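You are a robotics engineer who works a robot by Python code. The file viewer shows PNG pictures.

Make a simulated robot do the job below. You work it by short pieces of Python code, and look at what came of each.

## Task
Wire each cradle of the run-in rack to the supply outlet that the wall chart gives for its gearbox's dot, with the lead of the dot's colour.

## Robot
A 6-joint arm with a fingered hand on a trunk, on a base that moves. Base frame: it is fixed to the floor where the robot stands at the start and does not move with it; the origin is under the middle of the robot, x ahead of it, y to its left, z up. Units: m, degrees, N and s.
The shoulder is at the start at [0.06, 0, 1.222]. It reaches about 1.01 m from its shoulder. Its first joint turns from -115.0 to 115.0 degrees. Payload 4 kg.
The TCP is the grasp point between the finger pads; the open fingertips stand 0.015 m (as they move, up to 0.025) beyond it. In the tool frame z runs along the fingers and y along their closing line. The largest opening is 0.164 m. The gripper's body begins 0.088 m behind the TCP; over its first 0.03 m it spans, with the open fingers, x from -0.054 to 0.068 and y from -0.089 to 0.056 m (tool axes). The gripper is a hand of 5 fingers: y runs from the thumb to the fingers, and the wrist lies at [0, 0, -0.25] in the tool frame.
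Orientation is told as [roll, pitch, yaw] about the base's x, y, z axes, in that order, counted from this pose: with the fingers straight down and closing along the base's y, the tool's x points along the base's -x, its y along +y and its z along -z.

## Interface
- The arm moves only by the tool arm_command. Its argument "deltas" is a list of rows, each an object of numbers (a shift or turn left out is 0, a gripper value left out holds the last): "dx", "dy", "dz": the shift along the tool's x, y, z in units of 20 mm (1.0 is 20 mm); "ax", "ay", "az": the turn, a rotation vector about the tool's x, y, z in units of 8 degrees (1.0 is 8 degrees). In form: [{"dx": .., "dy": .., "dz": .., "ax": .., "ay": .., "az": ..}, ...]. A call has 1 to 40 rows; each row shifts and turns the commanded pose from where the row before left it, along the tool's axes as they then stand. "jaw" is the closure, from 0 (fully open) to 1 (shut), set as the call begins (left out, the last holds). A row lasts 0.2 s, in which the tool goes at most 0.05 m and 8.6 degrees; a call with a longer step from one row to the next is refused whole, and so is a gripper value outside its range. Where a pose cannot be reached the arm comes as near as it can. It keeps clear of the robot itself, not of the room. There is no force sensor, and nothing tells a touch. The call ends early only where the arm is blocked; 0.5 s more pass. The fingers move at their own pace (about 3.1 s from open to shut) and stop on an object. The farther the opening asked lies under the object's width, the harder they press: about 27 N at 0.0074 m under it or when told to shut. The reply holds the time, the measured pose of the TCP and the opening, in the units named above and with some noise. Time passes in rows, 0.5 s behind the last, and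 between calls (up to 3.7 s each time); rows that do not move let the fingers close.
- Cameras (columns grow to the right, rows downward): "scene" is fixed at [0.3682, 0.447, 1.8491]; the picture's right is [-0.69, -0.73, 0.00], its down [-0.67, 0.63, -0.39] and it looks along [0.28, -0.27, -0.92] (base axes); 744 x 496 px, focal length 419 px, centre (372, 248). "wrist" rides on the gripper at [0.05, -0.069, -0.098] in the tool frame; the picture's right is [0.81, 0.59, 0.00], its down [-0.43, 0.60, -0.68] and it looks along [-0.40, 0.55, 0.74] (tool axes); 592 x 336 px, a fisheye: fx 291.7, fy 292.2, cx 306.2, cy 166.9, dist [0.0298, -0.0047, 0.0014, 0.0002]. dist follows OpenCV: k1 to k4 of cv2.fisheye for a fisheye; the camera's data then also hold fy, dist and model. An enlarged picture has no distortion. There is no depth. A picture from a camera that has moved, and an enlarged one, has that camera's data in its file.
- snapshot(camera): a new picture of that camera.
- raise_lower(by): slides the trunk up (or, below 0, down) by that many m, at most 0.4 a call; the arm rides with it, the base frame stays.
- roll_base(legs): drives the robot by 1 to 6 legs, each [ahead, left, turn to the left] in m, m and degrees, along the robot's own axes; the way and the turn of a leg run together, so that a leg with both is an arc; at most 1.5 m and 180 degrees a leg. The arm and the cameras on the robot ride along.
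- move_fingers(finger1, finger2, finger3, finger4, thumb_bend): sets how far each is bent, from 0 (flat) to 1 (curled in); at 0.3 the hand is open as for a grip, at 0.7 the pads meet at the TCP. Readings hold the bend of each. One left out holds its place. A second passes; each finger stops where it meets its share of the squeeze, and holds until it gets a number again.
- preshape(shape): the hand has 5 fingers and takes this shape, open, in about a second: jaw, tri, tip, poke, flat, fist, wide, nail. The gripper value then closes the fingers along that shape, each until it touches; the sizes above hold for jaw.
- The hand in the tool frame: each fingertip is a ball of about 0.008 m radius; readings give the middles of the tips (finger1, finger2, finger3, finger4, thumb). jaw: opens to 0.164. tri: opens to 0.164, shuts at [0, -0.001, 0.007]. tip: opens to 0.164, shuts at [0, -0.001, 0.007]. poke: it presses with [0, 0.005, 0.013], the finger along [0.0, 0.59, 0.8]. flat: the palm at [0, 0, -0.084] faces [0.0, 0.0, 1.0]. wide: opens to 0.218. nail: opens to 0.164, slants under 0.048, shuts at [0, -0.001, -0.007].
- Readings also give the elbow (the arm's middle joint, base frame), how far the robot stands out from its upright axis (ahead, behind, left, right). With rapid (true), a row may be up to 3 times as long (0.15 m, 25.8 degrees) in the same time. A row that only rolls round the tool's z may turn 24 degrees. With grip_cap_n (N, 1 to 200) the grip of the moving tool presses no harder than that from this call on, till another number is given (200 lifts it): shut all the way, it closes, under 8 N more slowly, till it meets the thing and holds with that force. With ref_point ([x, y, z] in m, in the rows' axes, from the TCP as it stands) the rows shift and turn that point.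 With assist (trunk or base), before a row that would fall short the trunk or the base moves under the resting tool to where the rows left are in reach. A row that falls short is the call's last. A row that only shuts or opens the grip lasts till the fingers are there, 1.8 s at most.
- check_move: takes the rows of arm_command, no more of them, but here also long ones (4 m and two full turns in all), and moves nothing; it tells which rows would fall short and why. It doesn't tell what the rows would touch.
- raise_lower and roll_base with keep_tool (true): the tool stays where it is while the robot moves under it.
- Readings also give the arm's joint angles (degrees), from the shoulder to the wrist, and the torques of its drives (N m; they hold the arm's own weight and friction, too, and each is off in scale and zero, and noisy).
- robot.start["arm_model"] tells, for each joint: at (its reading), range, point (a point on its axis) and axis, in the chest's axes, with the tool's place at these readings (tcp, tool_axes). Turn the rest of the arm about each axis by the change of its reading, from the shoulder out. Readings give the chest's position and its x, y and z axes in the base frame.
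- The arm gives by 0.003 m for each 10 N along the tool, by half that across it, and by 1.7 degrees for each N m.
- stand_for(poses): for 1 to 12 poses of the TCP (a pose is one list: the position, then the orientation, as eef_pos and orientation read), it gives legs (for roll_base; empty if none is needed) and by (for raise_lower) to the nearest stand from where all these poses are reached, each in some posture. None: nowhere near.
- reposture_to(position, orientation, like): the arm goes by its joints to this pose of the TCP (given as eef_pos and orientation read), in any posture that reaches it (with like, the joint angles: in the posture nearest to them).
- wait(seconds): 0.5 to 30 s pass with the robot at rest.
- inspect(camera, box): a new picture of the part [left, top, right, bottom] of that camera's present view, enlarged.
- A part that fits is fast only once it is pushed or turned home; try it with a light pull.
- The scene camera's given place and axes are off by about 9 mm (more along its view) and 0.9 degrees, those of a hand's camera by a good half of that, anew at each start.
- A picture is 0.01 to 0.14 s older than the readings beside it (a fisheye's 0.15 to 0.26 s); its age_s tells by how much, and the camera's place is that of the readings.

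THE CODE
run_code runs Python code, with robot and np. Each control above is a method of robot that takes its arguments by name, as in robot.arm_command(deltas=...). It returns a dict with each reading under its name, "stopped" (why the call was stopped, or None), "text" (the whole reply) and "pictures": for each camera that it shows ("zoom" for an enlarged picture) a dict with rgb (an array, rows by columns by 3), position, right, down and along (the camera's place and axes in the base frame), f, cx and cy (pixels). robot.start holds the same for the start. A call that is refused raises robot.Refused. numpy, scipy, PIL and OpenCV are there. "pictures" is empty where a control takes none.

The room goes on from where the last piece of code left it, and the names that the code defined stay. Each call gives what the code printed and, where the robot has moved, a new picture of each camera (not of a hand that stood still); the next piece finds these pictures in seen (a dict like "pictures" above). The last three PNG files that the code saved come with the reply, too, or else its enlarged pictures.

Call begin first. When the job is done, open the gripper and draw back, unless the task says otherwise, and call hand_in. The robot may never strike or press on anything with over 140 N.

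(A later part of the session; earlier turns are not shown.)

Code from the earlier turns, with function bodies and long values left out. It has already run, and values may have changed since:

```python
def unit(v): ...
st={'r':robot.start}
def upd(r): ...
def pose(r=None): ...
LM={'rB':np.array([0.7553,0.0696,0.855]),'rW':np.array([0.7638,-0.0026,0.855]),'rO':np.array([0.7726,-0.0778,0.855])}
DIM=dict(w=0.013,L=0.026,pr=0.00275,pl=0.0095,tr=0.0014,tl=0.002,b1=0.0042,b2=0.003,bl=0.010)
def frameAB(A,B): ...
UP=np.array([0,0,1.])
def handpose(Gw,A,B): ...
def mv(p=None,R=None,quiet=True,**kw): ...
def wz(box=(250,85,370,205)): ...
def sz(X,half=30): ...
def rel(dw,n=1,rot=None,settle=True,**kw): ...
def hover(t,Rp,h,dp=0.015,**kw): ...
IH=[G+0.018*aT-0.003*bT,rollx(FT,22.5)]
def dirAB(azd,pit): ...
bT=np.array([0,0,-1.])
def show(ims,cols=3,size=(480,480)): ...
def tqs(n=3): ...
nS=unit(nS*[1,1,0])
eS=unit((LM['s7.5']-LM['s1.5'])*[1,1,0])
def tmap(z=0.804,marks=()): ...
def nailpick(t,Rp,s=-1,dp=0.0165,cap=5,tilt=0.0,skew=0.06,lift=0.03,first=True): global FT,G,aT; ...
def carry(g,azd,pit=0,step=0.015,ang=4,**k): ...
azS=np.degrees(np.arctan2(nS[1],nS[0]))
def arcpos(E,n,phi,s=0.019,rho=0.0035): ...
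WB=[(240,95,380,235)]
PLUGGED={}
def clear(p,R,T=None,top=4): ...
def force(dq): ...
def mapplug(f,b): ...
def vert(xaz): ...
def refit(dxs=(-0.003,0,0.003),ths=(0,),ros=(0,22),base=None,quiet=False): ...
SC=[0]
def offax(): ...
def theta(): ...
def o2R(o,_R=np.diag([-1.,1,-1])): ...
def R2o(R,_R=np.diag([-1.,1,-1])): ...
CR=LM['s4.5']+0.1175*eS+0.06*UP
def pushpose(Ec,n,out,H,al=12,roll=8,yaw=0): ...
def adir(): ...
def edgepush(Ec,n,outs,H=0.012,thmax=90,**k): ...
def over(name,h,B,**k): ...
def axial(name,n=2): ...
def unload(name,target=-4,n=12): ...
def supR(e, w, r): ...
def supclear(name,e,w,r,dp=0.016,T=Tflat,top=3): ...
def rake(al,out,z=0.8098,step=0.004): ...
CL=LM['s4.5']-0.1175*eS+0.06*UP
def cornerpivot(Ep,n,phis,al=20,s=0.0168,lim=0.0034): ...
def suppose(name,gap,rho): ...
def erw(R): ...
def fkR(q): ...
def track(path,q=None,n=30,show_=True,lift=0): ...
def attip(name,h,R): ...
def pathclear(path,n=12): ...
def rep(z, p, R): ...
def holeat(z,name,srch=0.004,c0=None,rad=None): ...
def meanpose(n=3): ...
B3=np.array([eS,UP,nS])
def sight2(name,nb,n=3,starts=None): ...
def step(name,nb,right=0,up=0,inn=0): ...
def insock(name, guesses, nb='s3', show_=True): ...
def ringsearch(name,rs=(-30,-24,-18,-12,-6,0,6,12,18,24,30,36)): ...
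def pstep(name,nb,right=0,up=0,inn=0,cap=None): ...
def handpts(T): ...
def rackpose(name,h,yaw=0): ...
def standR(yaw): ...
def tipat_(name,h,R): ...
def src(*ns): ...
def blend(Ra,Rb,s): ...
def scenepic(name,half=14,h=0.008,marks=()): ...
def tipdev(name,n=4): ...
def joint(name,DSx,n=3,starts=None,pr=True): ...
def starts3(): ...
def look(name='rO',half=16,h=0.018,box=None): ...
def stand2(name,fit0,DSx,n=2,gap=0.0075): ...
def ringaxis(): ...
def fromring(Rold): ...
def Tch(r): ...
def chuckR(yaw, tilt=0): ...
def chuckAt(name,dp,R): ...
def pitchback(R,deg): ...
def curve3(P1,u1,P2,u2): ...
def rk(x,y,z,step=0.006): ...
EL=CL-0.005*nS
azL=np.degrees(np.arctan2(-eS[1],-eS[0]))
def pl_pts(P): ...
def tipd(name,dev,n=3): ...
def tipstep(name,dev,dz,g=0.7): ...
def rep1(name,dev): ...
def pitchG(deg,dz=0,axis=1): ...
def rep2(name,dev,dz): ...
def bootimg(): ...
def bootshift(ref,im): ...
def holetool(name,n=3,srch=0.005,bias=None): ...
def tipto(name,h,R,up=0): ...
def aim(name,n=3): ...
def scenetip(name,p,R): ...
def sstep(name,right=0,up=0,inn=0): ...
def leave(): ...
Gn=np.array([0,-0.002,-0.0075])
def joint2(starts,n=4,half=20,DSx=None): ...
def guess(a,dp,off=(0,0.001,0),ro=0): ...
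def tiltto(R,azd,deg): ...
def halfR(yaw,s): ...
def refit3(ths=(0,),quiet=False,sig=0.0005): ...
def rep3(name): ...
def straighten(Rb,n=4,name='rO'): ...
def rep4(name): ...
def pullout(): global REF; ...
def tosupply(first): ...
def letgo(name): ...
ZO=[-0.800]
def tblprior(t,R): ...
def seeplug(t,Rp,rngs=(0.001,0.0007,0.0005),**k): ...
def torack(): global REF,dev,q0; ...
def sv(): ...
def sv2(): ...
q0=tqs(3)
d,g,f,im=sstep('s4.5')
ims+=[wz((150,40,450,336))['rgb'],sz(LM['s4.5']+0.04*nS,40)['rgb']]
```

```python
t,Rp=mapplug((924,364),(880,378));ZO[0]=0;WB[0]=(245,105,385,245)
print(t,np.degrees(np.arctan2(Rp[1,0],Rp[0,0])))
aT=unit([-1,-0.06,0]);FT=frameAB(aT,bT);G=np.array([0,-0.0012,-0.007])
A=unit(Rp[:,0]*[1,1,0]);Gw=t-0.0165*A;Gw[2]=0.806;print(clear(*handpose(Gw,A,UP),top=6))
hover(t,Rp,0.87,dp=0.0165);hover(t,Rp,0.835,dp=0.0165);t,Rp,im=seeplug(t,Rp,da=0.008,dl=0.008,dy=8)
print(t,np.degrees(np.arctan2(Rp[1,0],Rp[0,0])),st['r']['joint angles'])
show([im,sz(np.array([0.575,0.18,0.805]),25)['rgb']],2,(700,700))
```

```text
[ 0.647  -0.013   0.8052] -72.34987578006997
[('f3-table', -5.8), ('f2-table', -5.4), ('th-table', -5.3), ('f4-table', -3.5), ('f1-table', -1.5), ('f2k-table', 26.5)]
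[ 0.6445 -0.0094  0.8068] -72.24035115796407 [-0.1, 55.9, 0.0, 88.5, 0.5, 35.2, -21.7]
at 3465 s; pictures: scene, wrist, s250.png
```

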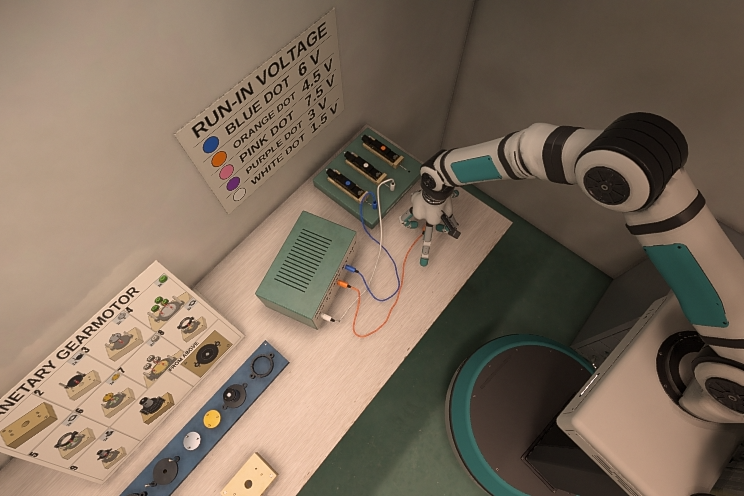

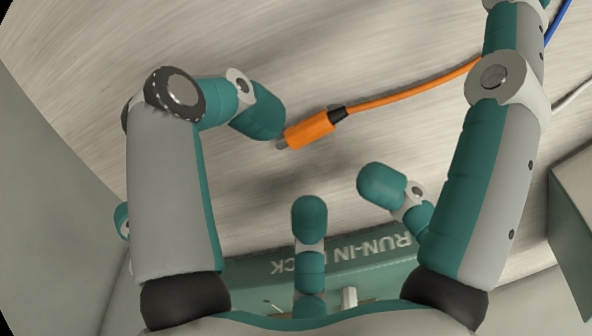

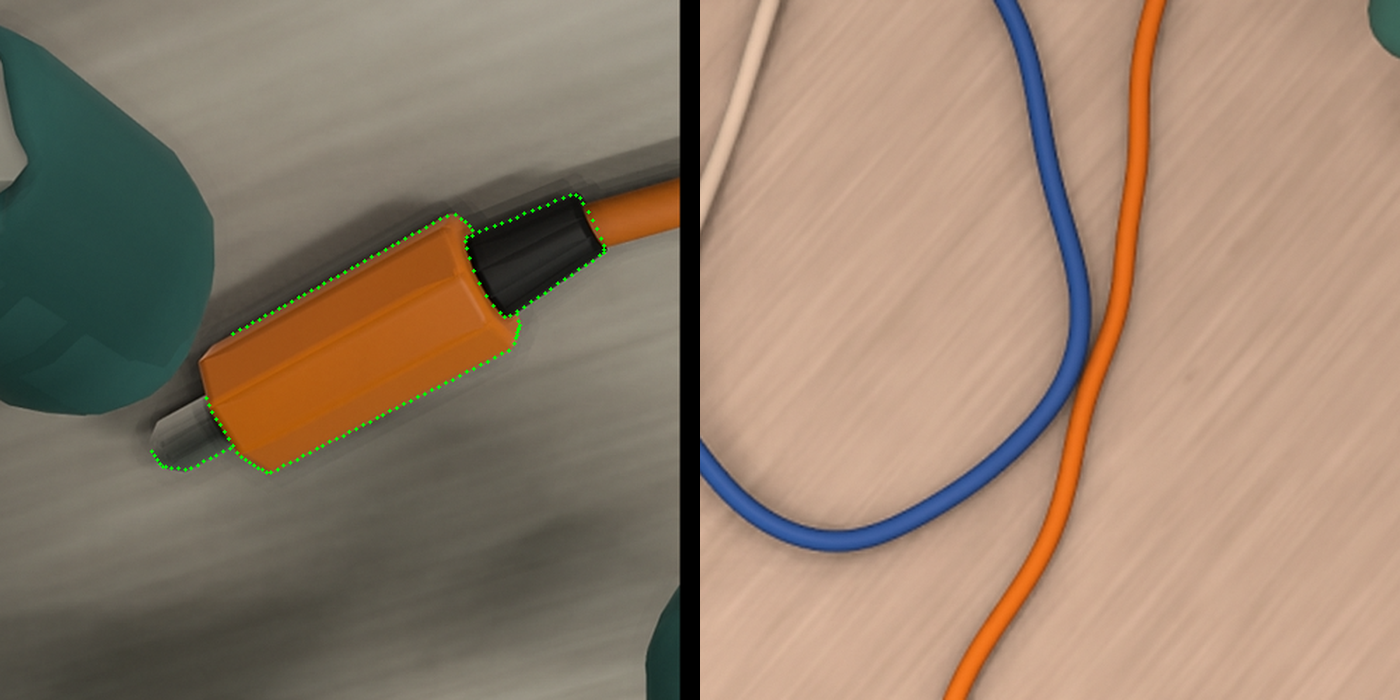

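```python
ims=nailpick(t,Rp,s=-1,dp=0.0165,first=False)
aT=np.array([-1.,0,0]);FT=frameAB(aT,bT);G=Gn.copy();ims.append(refit())
show(ims,3,(600,600))
```

```text
off [ 0.7 -0.3  0.5] [0.6402 0.0082 0.8232]
[0.6401 0.0077 0.8091] [ 0.31  0.   -0.1   0.02  0.04 -0.02 -0.03] [-10.8, -7.1, -7.0, -10.9, -7.4]
[0.6396 0.0088 0.8087] [ 0.28  0.02 -0.19  0.22  0.01  0.01 -0.01] [-10.8, -7.1, -7.0, -10.9, -7.4]
[0.6402 0.0085 0.8071] [-0.    0.28 -0.29  0.34  0.06  0.04 -0.02] [-10.8, -7.1, -7.0, -10.9, -7.4]
[0.6406 0.0084 0.8067] [-0.08  2.29 -0.46  0.5  -0.02 -0.12 -0.02] [-10.8, -7.6, -7.4, -10.9, -7.2]
opening 0.0133
 [0.6398 0.0073 0.8375] [0.61, -25.42, -1.06, -5.19, 0.05, 0.04, -0.24] bend [0.23, 0.73, 0.73, 0.23, 0.61] [[92.4, -30.6, 3.6], [8.7, 12.2, -8.3], [-8.2, 10.9, -8.1], [-93.6, -31.0, 2.6], [0.4, -14.4, -6.7]]
front [-17.3  -3.3  -7.4] tip [-26.2  -4.3  -7.5] axis [-0.993 -0.119 -0.016] theta -0.9 | pinch from front 17.4 off -0.1 sc 5.0
front [-17.6  -3.   -7. ] tip [-26.5  -4.1  -7.2] axis [-0.992 -0.124 -0.021] theta -1.2 | grip from front 17.6 axis off [-0.2  1.2  0.9] sc 5.0
at 3483 s; pictures: scene, wrist, s251.png
```

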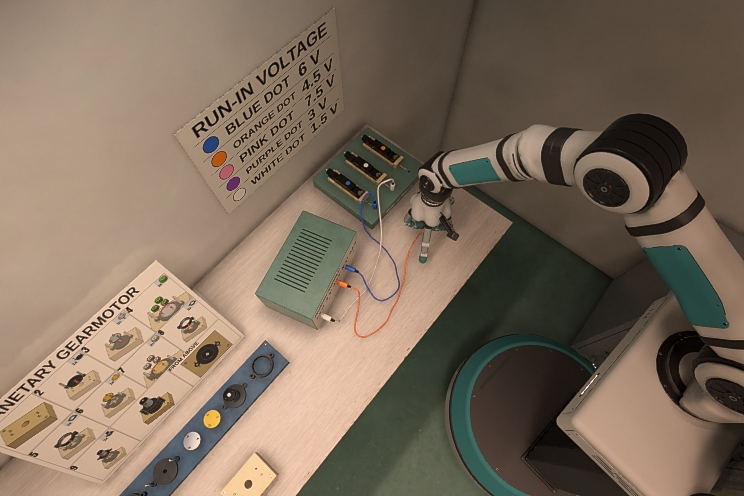

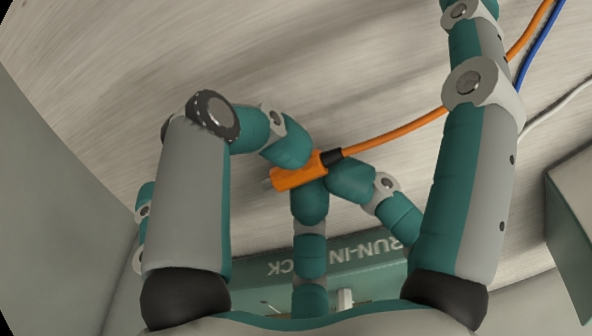

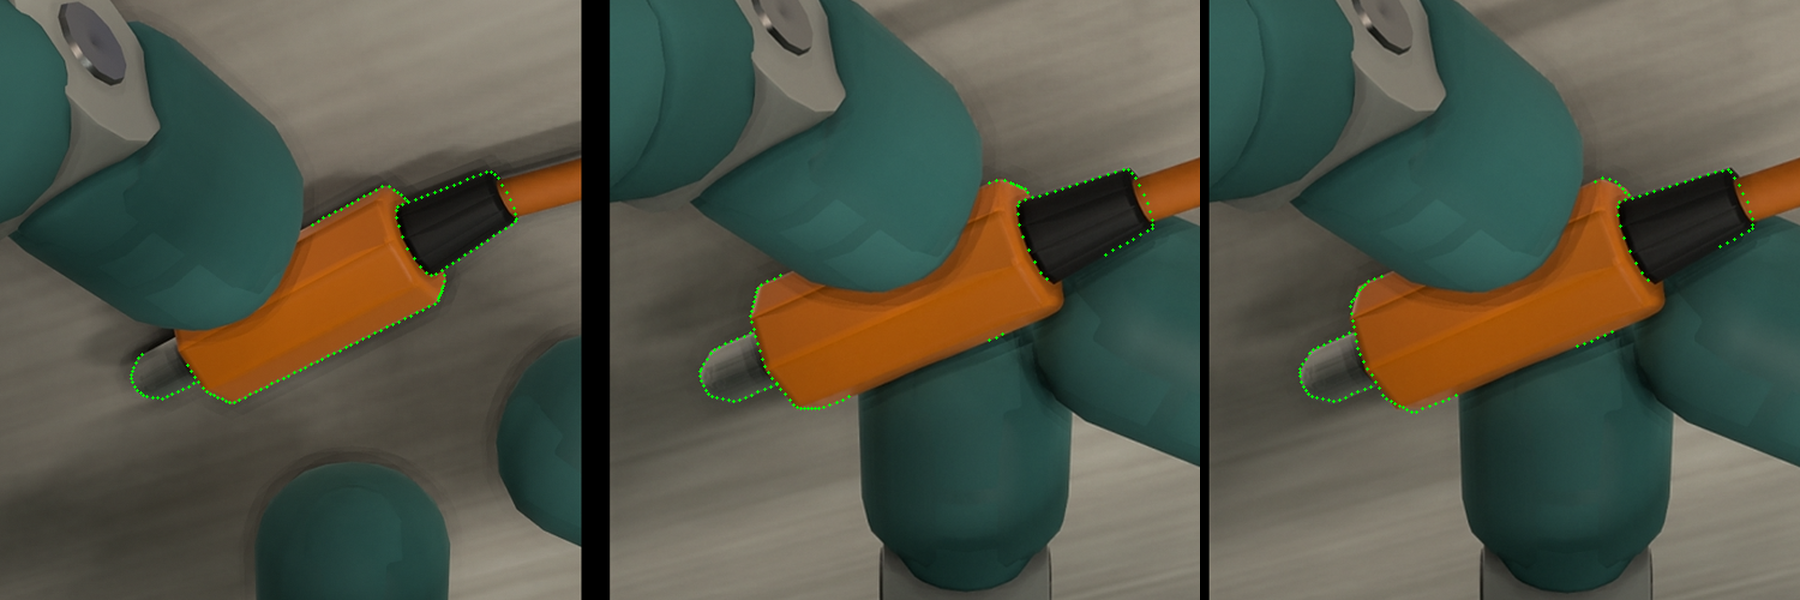

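```python
s1=0.0155
way=[((0.63,0.03,0.94),-72,0),((0.60,0.12,0.97),-10,0),((0.60,0.24,0.98),50,0),((0.615,0.36,0.975),100,8),(arcpos(EL,-eS,8,s1,rho=0.003)+[0,0,0.025],azL,19)]
path=[handpose(g,*dirAB(a,b)) for g,a,b in way]
track(path);print(pathclear(path))
print([j['range'] for j in robot.start['arm_model']['joints']] if 'joints' in robot.start['arm_model'] else robot.start['arm_model'])
```

```text
[ -3.  43.  95.   0.  43. -15.]  wrist range [ -0.  36. -20.] [  0.  43. -15.] err 0.0
[-13.  37.  99.   0.  44. -68.]  wrist range [  0.  43. -68.] [  0.  44. -15.] err 0.0
[ -24.   41.   90.    0.   49. -116.]  wrist range [   0.   44. -116.] [  0.  49. -68.] err 0.0
[ -36.   54.   67.   -8.   62. -150.]  wrist range [  -8.   49. -150.] [   0.   62. -116.] err 0.0
[ -42.   69.   47.  -19.   72. -153.]  wrist range [ -19.   62. -153.] [  -8.   72. -150.] err 0.0
[('f1-table', 15.6), ('f3k-supply', 105.6), ('f4-supply', 44.8), ('f4-supply', 36.0), ('th-supply', 19.3)]
{'at': [19.19, 14.84, 0.0, 118.49, 0.0, 46.67, -109.19], 'range': [[-112.0, 112.0], [-18.0, 155.0], [0.0, 0.0], [2.0, 147.0], [-164.0, 164.0], [-81.0, 81.0], [-172.0, 172.0]], 'point': [[0.0588, -0.0004, -0.0996], [0.0587, -0.0004, 0.0004], [0.0842, -0.0094, 0.1027], [0.1792, -0.0426, 0.3315], [0.2934, -0.0823, 0.2712], [0.4825, -0.148, 0.0828], [0.4825, -0.148, 0.0128]], 'axis': [[0.0011, 0.0004, -1.0], [0.3287, 0.9444, 0.0007], [0.0, 0.0, 0.0], [0.3287, 0.9444, 0.0007], [0.6878, -0.2388, -0.6855], [0.3286, 0.9445, 0.0007], [0.0011, 0.0003, -1.0]], 'slides': [False, False, False, False, False, False, False], 'tcp': [0.4827, -0.1479, -0.1672], 'tool_axes': [[-1.0, -0.0001, -0.0011], [-0.0001, 1.0, 0.0003], [0.0011, 0.0003, -1.0]]}
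at 3483 s; pictures: none, as the robot has not moved
```

```python
rel([0,0,0.04],4);ims=[]
for k,P in enumerate(path):
    r=mv(*P,step=0.008,ang=3)
    if r['stopped']: break
    if k in (1,3,4):
        upd(robot.wait(seconds=0.5));ims.append(refit(dxs=(0,),ros=(0,)))
        if SC[0]<3.0 or np.linalg.norm(offax())>0.0034: print('check');break
ims.append(sz(EL,45)['rgb']);show(ims,4)
```

```text
front [-17.8  -2.9  -6.9] tip [-26.7  -4.   -7.2] axis [-0.992 -0.122 -0.038] theta -2.2 | grip from front 17.8 axis off [-0.2  1.2  1.3] sc 5.0
front [-17.6  -3.1  -7.5] tip [-26.5  -4.1  -7.8] axis [-0.992 -0.122 -0.04 ] theta -2.3 | grip from front 17.5 axis off [-0.2  1.1  0.7] sc 6.7
front [-17.6  -3.1  -7.5] tip [-26.5  -4.2  -7.9] axis [-0.991 -0.125 -0.04 ] theta -2.3 | grip from front 17.5 axis off [-0.2  1.1  0.7] sc 6.6
at 3505 s; pictures: scene, wrist, s252.png
```

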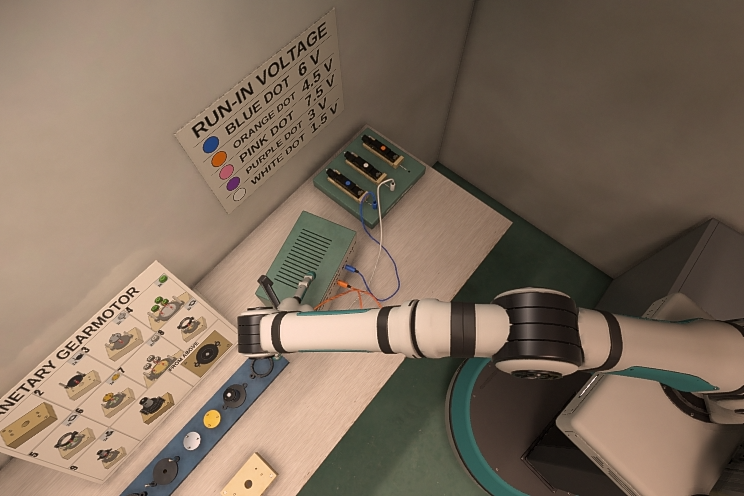

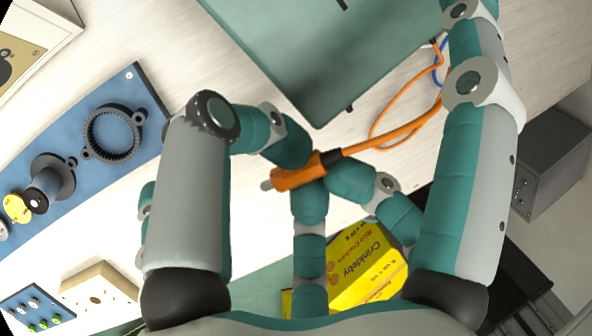

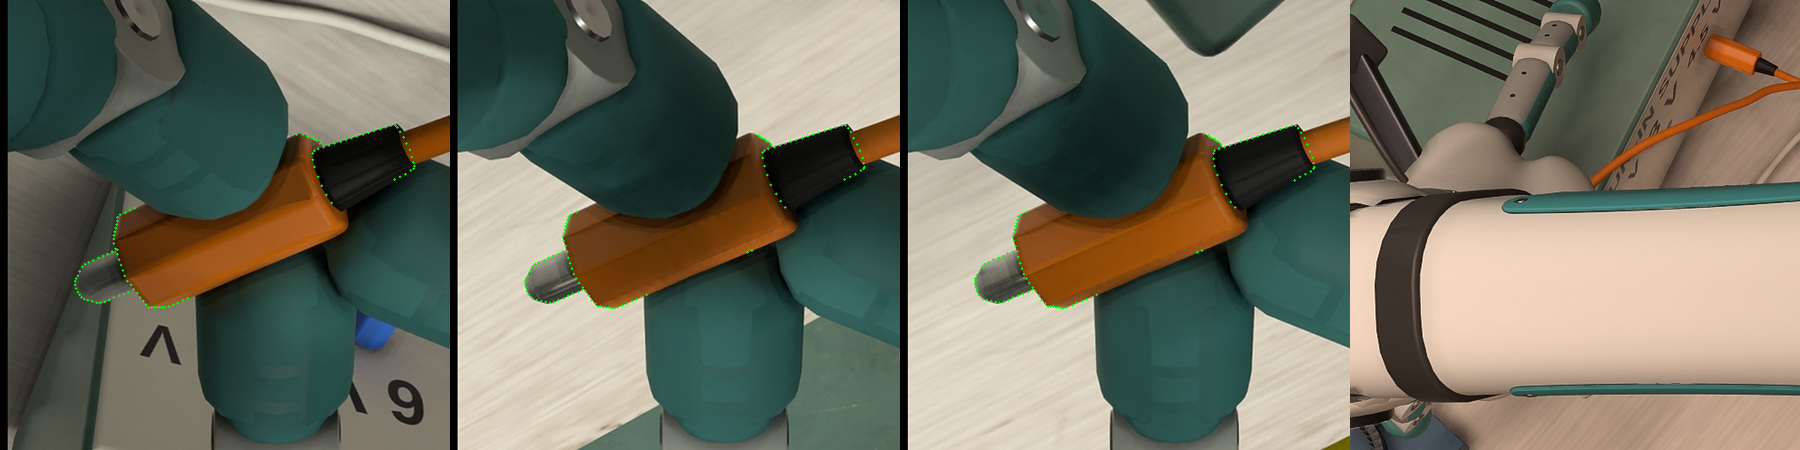

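```python
q0=tqs(3)
carry(arcpos(EL,-eS,8,s1,rho=0.003)+[0,0,0.006],azL,19,step=0.003);a=wz(WB[0])['rgb']
ims=cornerpivot(EL,-eS,[14,22,30],al=19,s=s1)
show([a]+ims,4)
```

```text
14 [-0.   1.   0.9] 0.0131 front [-17.7  -2.5  -4.6] tip [-26.5  -3.4  -3.2] axis [-0.984 -0.092  0.155] theta 8.9 | grip from front 17.9 axis off [-0.1  1.1  0.1] sc 6.1
22 [-0.1  0.4  0.4] 0.0127 front [-18.6  -4.3  -1.2] tip [-27.1  -5.9   1.4] axis [-0.941 -0.183  0.284] theta 16.5 | grip from front 19.7 axis off [-0.   1.3  0.7] sc 6.0
30 [0.3 0.8 0.8] 0.0124 front [-18.1  -4.9   0.8] tip [-26.2  -6.8   4.2] axis [-0.9   -0.208  0.384] theta 22.6 | grip from front 20.1 axis off [-0.   1.3  0.6] sc 5.8
bend [0.23, 0.73, 0.73, 0.23, 0.61] [[92.4, -30.6, 3.6], [7.8, 11.0, -7.4], [-7.6, 10.9, -7.8], [-93.5, -30.1, 3.2], [-0.1, -12.1, -7.9]]
at 3516 s; pictures: scene, wrist, s253.png
```

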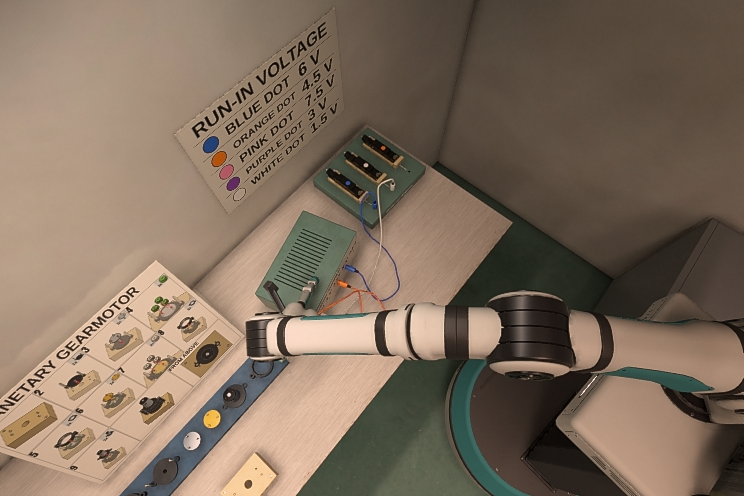

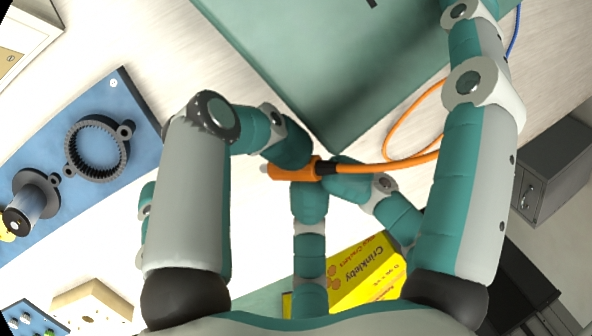

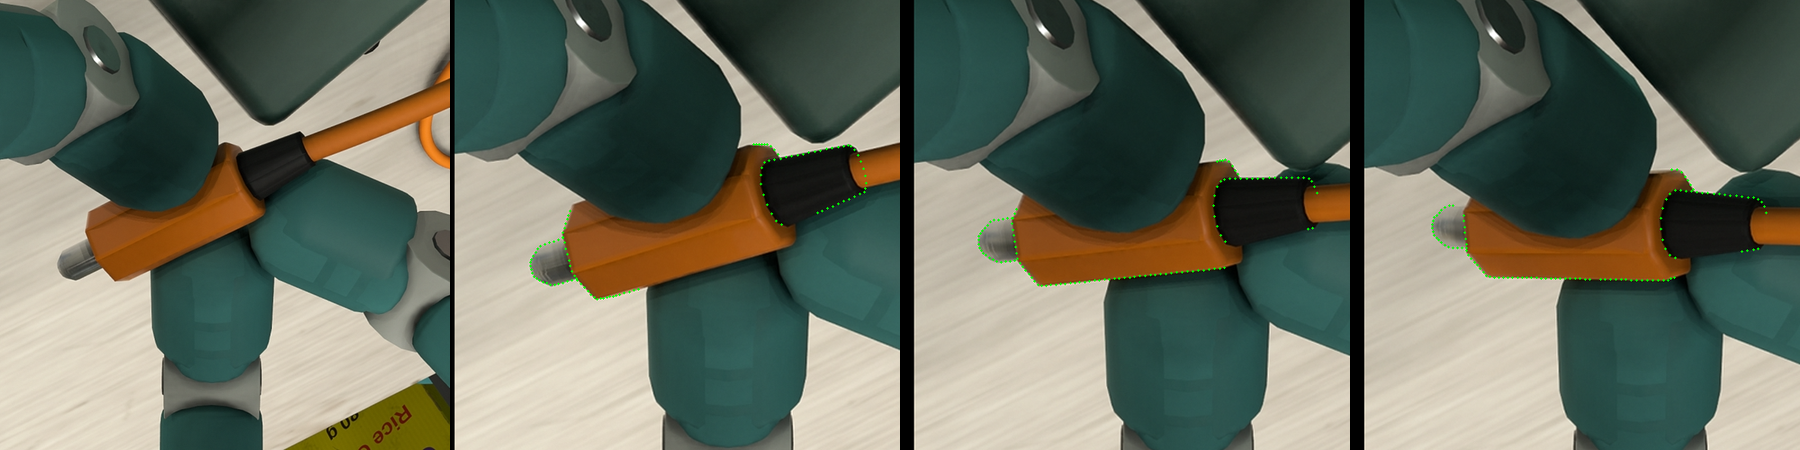

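```python
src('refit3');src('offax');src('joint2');print(DIM)
ims=[refit(dxs=(-0.003,-0.0015,0,0.002),ths=(-4,0,5),ros=(0,11,22,33))]
ims.append(refit3(ths=(0,-4,4)))
p,R=meanpose(3);print('corner in tool',np.round(1000*R.T@(CL-p),1),'EL',np.round(1000*R.T@(EL-p),1),'boot end',np.round(1000*(IH[0]-0.035*IH[1][:,0]),1))
show(ims,2,(800,800))
```

```text
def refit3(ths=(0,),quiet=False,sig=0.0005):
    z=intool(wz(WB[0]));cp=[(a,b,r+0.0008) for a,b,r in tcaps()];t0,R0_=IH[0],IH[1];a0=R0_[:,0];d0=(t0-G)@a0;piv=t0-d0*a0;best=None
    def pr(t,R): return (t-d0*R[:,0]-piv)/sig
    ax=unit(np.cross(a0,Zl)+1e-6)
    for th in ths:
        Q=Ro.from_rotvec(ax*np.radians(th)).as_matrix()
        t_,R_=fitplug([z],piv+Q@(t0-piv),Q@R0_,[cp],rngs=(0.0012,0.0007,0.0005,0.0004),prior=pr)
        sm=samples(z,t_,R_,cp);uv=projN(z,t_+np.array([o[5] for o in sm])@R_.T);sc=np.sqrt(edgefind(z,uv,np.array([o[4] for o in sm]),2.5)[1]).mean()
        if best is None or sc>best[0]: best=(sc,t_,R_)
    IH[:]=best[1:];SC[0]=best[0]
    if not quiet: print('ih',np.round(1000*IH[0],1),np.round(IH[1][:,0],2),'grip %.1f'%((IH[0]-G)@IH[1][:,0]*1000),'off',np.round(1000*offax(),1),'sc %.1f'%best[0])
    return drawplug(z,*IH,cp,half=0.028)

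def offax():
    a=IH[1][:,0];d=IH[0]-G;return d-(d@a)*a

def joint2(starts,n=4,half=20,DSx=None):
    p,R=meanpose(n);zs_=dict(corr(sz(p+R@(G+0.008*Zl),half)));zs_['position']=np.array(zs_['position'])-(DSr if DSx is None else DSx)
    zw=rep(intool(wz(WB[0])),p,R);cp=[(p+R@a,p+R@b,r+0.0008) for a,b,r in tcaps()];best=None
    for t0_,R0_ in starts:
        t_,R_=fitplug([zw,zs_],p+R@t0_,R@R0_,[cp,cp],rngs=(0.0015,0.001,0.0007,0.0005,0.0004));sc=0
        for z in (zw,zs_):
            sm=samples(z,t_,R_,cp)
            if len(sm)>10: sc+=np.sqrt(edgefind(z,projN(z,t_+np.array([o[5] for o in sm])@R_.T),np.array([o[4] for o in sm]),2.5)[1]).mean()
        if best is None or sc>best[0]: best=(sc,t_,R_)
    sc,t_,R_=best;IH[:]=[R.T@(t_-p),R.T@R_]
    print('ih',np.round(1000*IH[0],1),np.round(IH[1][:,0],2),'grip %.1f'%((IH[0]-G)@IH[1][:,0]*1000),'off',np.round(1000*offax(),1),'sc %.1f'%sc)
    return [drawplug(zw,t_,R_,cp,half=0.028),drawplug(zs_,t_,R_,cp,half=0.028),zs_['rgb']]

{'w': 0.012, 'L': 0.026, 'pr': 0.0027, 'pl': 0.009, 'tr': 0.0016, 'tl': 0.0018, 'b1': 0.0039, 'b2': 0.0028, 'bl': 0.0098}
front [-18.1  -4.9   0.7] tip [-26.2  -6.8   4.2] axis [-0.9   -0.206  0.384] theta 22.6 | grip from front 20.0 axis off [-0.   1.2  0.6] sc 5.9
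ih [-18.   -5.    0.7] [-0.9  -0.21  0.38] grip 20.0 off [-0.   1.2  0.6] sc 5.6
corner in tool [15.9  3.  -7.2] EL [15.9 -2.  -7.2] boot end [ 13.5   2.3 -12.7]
at 3517 s; pictures: scene, wrist, s254.png
```

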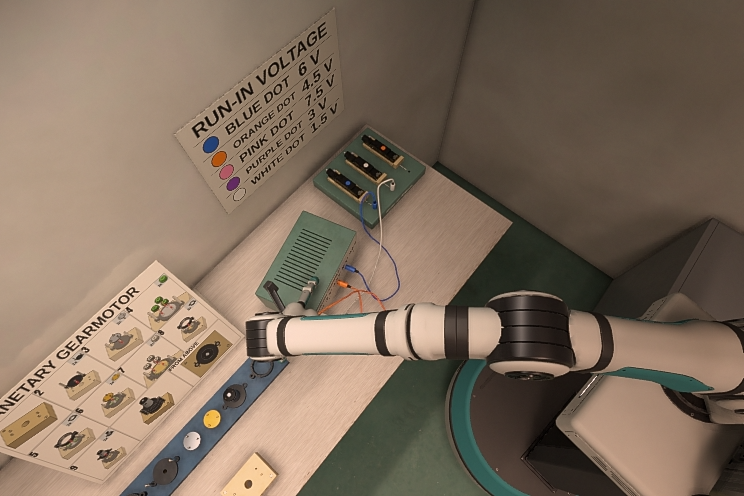

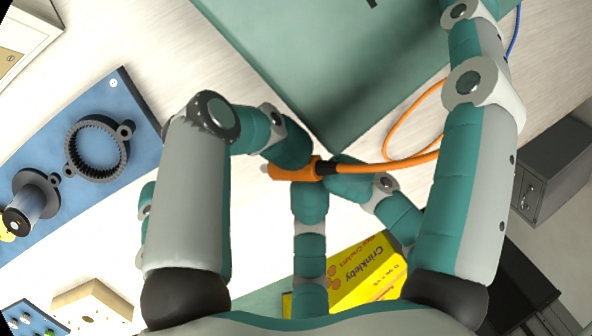

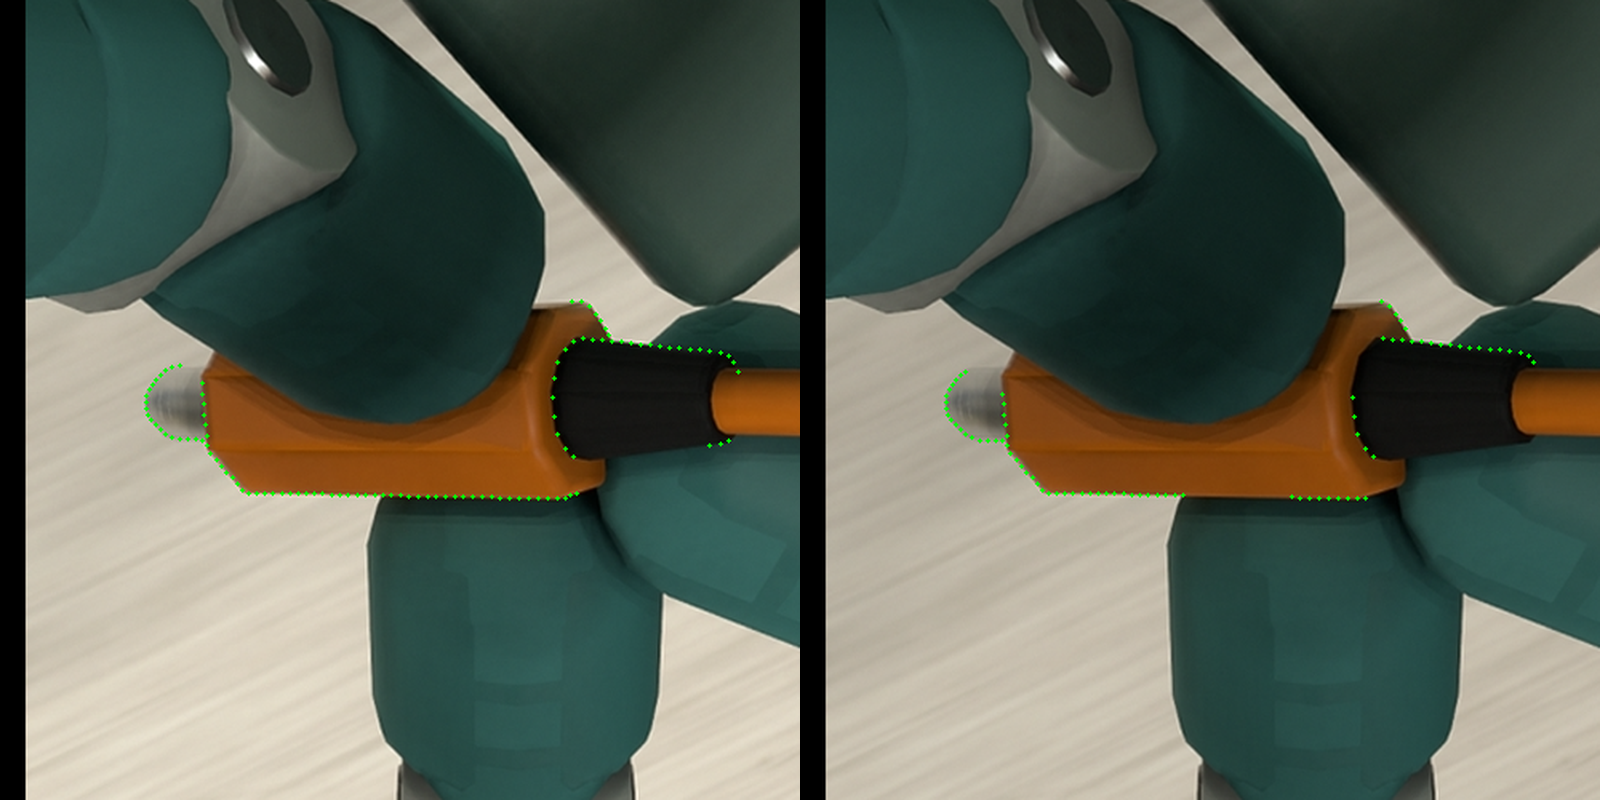

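```python
ims=[]
for phi,s_ in ((36,0.0143),(42,0.0138),(48,0.0135)):
    ims+=cornerpivot(EL,-eS,[phi],al=19,s=s_)
    dpn=(IH[0]-G)@IH[1][:,0]
    if theta()>35 or dpn>0.0215 or SC[0]<3: break
show(ims,3,(600,600))
```

```text
36 [-0.2  0.9 -0.1] 0.0125 front [-17.5  -5.    1.7] tip [-25.2  -7.    5.7] axis [-0.865 -0.217  0.453] theta 26.9 | grip from front 19.9 axis off [-0.3  1.3  0.1] sc 6.0
bend [0.23, 0.73, 0.73, 0.23, 0.62] [[92.4, -30.6, 3.6], [9.0, 9.9, -7.9], [-7.6, 10.9, -7.8], [-93.5, -30.1, 3.2], [-0.1, -12.1, -7.9]]
42 [-0.5  2.   0.2] 0.0125 front [-16.7  -4.8   3.7] tip [-23.7  -6.9   9. ] axis [-0.777 -0.228  0.587] theta 35.9 | grip from front 20.2 axis off [-1.   1.8 -0.6] sc 5.4
bend [0.22, 0.73, 0.73, 0.24, 0.62] [[94.2, -31.2, 2.4], [7.9, 11.0, -8.0], [-7.9, 10.9, -9.2], [-92.9, -30.7, 2.8], [-0.1, -12.1, -7.9]]
at 3521 s; pictures: scene, wrist, s255.png
```

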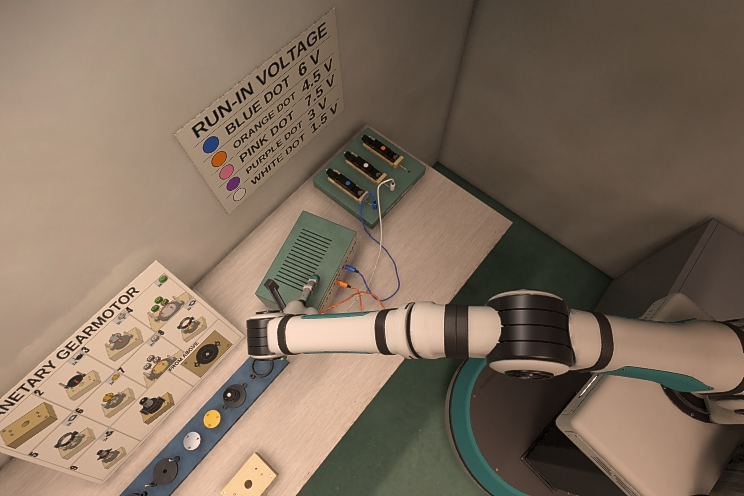

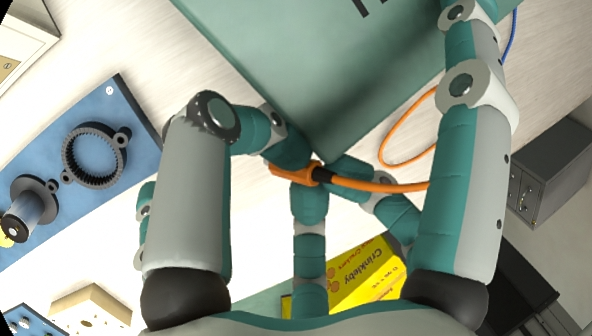

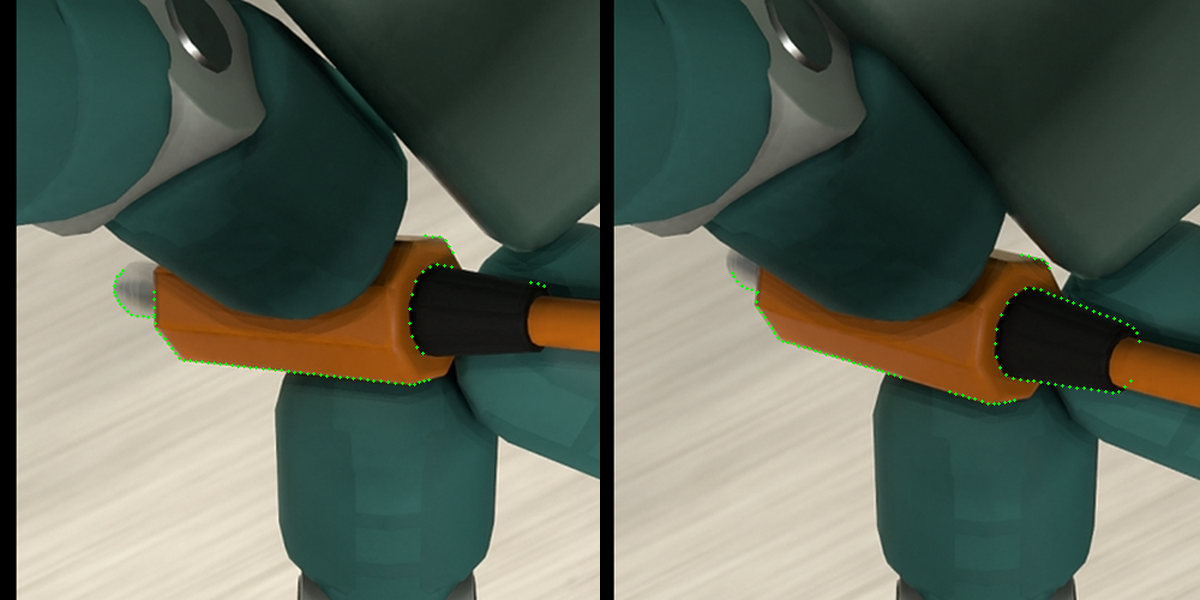

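```python
rel(-0.008*eS+0.003*UP,3);rel([0,0,0.04],4);ims=[refit(dxs=(0,),ros=(0,),ths=(0,-4))]
Ec=CR-0.0135*eS; kw2=dict(roll=8,yaw=-16)
Pp=pushpose(Ec,nS,0.032,0.0115,**kw2)
path=[handpose((0.61,0.37,0.98),*dirAB(95,8)),handpose((0.61,0.28,0.985),*dirAB(55,4)),handpose((0.645,0.20,0.975),*dirAB(15,8)),(Pp[0]+[0,0,0.025],Pp[1]),Pp]
track(path);print(pathclear(path))
for P in path[:-1]:
    r=mv(*P,step=0.008,ang=3)
    if r['stopped']: break
upd(robot.wait(seconds=0.5));ims.append(refit(dxs=(0,),ros=(0,),ths=(0,-4)));ims.append(sv())
show(ims,3,(600,600))
```

```text
front [-17.5  -5.2   2.8] tip [-25.   -7.3   7.5] axis [-0.825 -0.236  0.514] theta 30.9 | grip from front 20.5 axis off [-0.6  1.7 -0.2] sc 6.2
[ -37.   54.   67.   -8.   63. -145.]  wrist range [ -19.   63. -153.] [  -8.   72. -145.] err 0.0
[ -28.   46.   81.   -2.   57. -116.]  wrist range [  -8.   57. -145.] [  -2.   63. -116.] err 0.0
[-19.  50.  75.   0.  63. -86.]  wrist range [  -2.   57. -116.] [  0.  63. -86.] err 0.0
[-13.  60.  60.  10.  71. -87.]  wrist range [  0.  63. -87.] [ 10.  71. -86.] err 0.0
[-13.  63.  60.  10.  69. -88.]  wrist range [ 10.  69. -88.] [ 10.  71. -87.] err 0.0
[('th-supply', 29.2), ('f4-supply', 39.6), ('f4-supply', 29.2), ('f4-supply', 16.3), ('f3-supply', 6.1)]
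front [-17.5  -4.8   3.4] tip [-24.9  -6.8   8.1] axis [-0.822 -0.225  0.523] theta 31.5 | grip from front 20.7 axis off [-0.5  1.9  0. ] sc 5.6
at 3535 s; pictures: scene, wrist, s256.png
```

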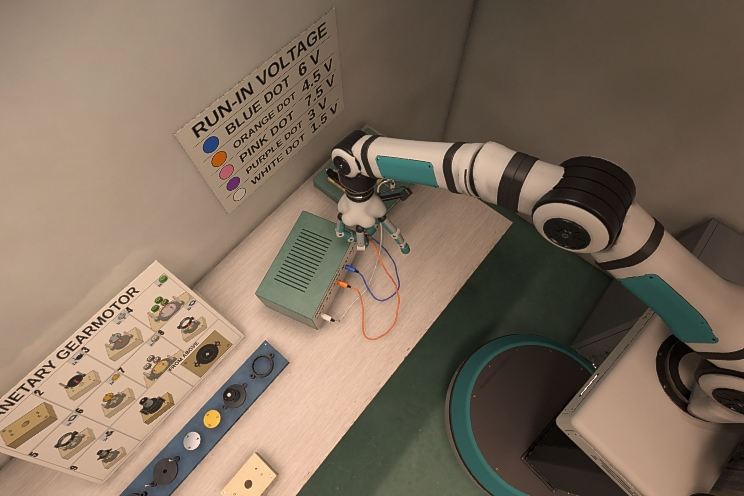

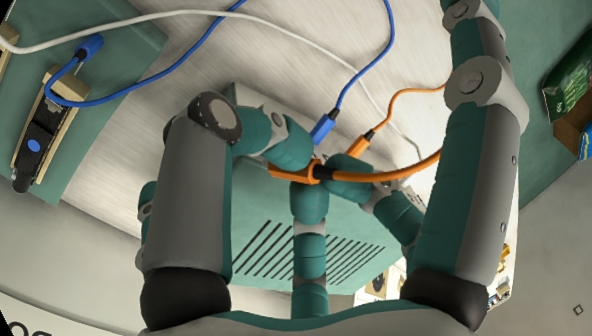

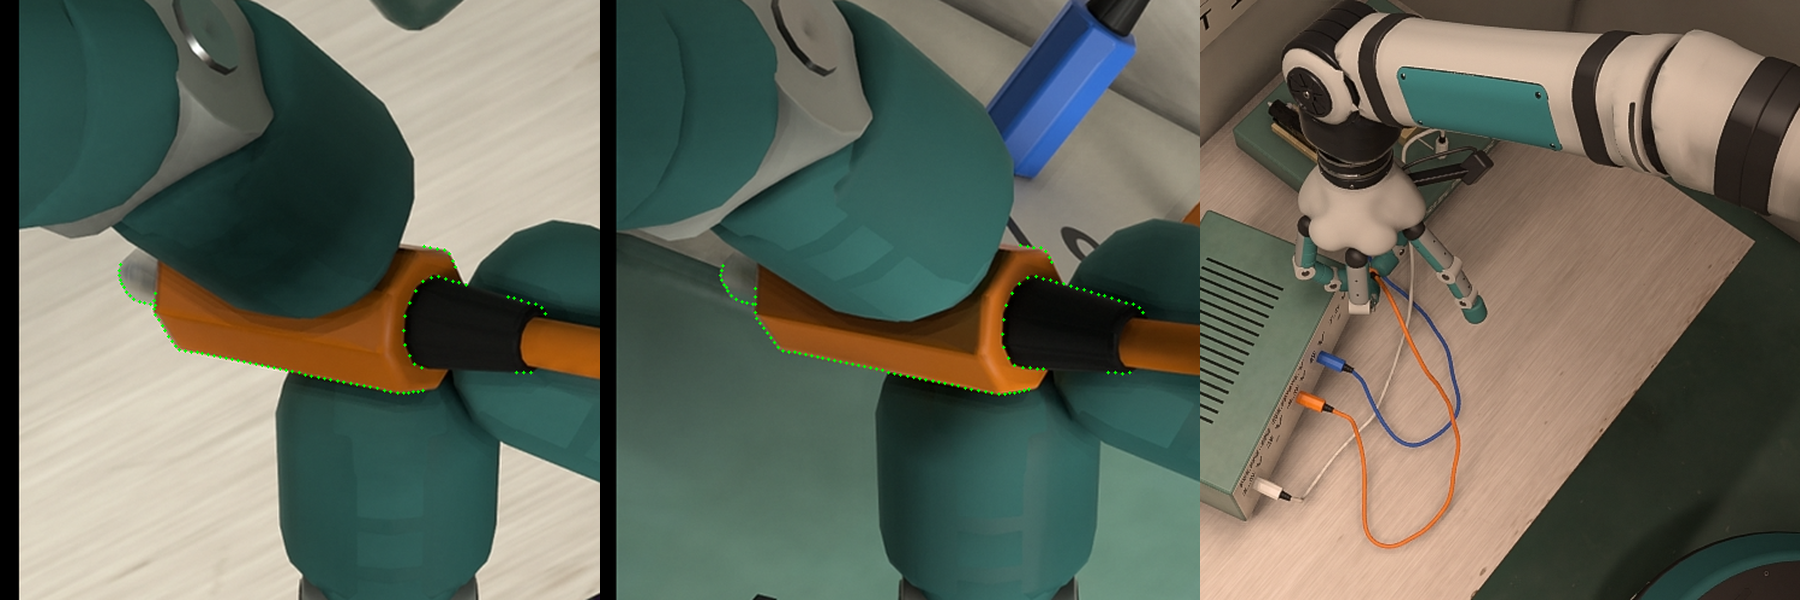

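```python
mv(*Pp,step=0.004);upd(robot.wait(seconds=0.5));q0=tqs(3)
mv(*pushpose(Ec,nS,0.026,0.0115,**kw2),step=0.002)
ims=edgepush(Ec,nS,[0.023,0.021,0.019,0.017],H=0.0115,thmax=50,**kw2)
show(ims,4)
```

```text
0.023 [-0.2  0.1 -0.6] 0.0114 front [-17.5  -5.    3. ] tip [-24.9  -7.1   7.7] axis [-0.819 -0.233  0.523] theta 31.6 | grip from front 20.5 axis off [-0.7  1.8 -0.3] sc 5.6
0.021 [-0.1  0.2 -0.7] 0.0115 front [-17.6  -4.7   3.1] tip [-24.9  -6.8   7.8] axis [-0.819 -0.225  0.528] theta 31.8 | grip from front 20.6 axis off [-0.7  1.9 -0.3] sc 5.3
0.019 [-0.9 -0.2 -0.3] 0.011 front [-16.8  -4.8   4.1] tip [-24.   -6.8   9.1] axis [-0.799 -0.22   0.56 ] theta 34.0 | grip from front 20.5 axis off [-0.4  1.7  0.1] sc 5.5
0.017 [-2.  -0.8 -0.6] 0.0105 front [-14.6  -4.9   6.8] tip [-20.7  -7.1  13. ] axis [-0.683 -0.24   0.69 ] theta 43.6 | grip from front 20.5 axis off [-0.6  2.   0.1] sc 5.5
bend [0.23, 0.73, 0.73, 0.23, 0.62] [[92.5, -29.8, 2.4], [8.0, 11.0, -6.6], [-8.2, 11.0, -7.3], [-94.2, -30.3, 3.0], [1.1, -13.1, -7.3]]
at 3549 s; pictures: scene, wrist, s257.png
```

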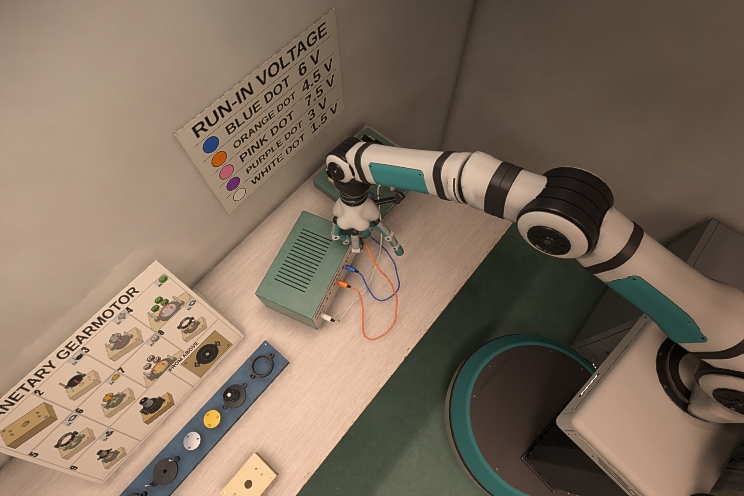

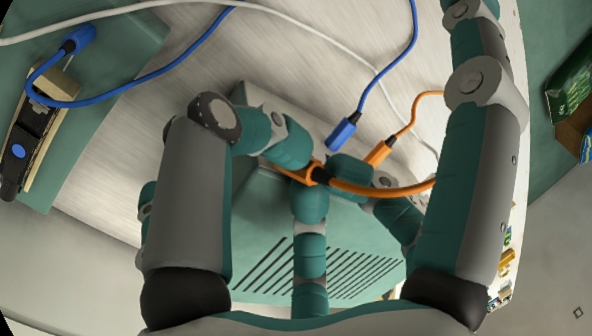

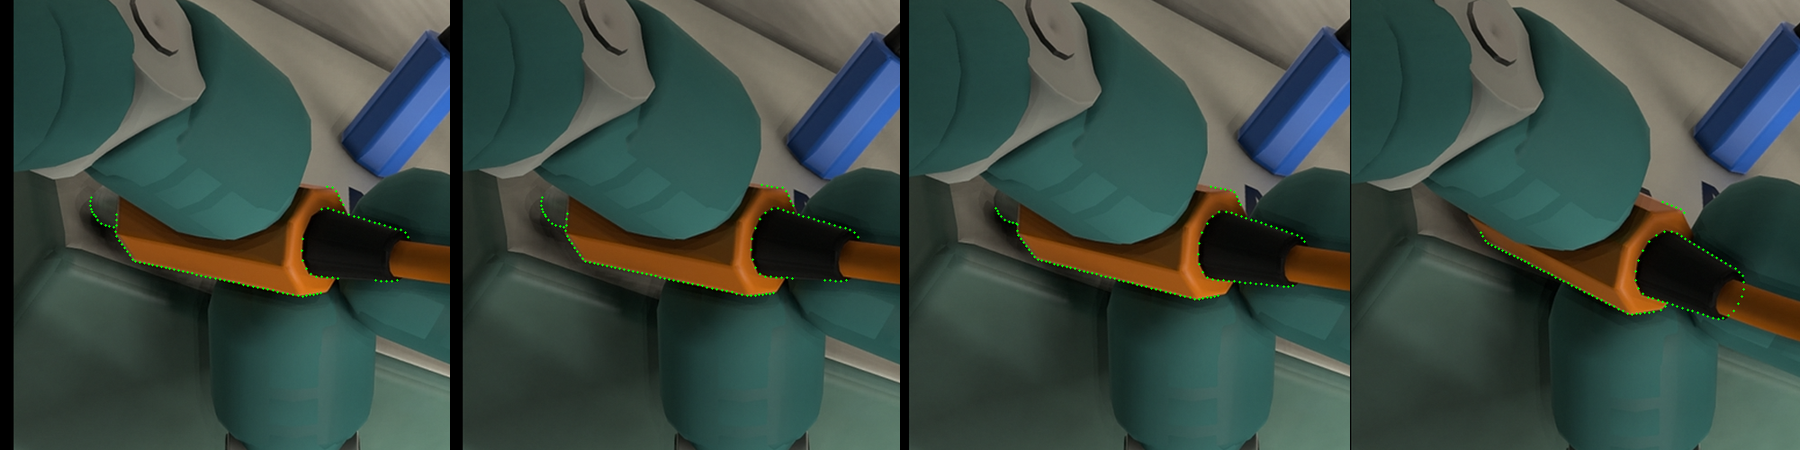

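```python
ims=edgepush(Ec,nS,[0.0157,0.0145],H=0.0118,thmax=51,**kw2)
if SC[0]>3 and np.linalg.norm(offax())<0.004:
    ims+=edgepush(Ec,nS,[0.013,0.0115,0.010],H=0.0158,thmax=78,**kw2)
show(ims,5)
```

```text
0.0157 [-2.  -0.8 -0.7] 0.0106 front [-15.1  -4.4   7.6] tip [-21.3  -6.6  13.8] axis [-0.683 -0.24   0.689] theta 43.6 | grip from front 21.3 axis off [-0.5  2.7  0.4] sc 5.9
0.0145 [-2.9 -1.3 -0.3] 0.0106 front [-12.4  -5.3   8.1] tip [-18.   -7.3  14.8] axis [-0.62  -0.226  0.751] theta 48.7 | grip from front 20.2 axis off [0.1 1.3 0.4] sc 5.1
bend [0.23, 0.73, 0.73, 0.23, 0.62] [[92.5, -29.8, 2.4], [8.1, 11.0, -6.9], [-7.7, 10.6, -8.9], [-94.2, -30.3, 3.0], [-0.4, -14.3, -6.4]]
0.013 [-0.6 -0.  -0.8] 0.0101 front [-10.8  -5.3  10.5] tip [-15.5  -7.4  17.8] axis [-0.526 -0.235  0.818] theta 54.8 | grip from front 21.1 axis off [0.3 1.7 0.7] sc 5.1
0.0115 [-0.5 -0.  -0.9] 0.01 front [-10.6  -5.1  10.7] tip [-15.3  -7.1  18.1] axis [-0.527 -0.225  0.819] theta 55.0 | grip from front 21.2 axis off [0.6 1.7 0.8] sc 5.2
0.01 [-0.8 -0.1 -1.2] 0.01 front [-6.9 -4.8 13.7] tip [-10.   -6.9  21.9] axis [-0.342 -0.224  0.912] theta 65.8 | grip from front 22.4 axis off [0.8 2.2 0.8] sc 5.1
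bend [0.18, 0.73, 0.73, 0.18, 0.62] [[99.0, -32.5, -0.8], [8.2, 10.5, -7.8], [-8.4, 9.8, -7.3], [-98.8, -32.3, -0.6], [-0.2, -12.4, -7.0]]
at 3558 s; pictures: scene, wrist, s258.png
```

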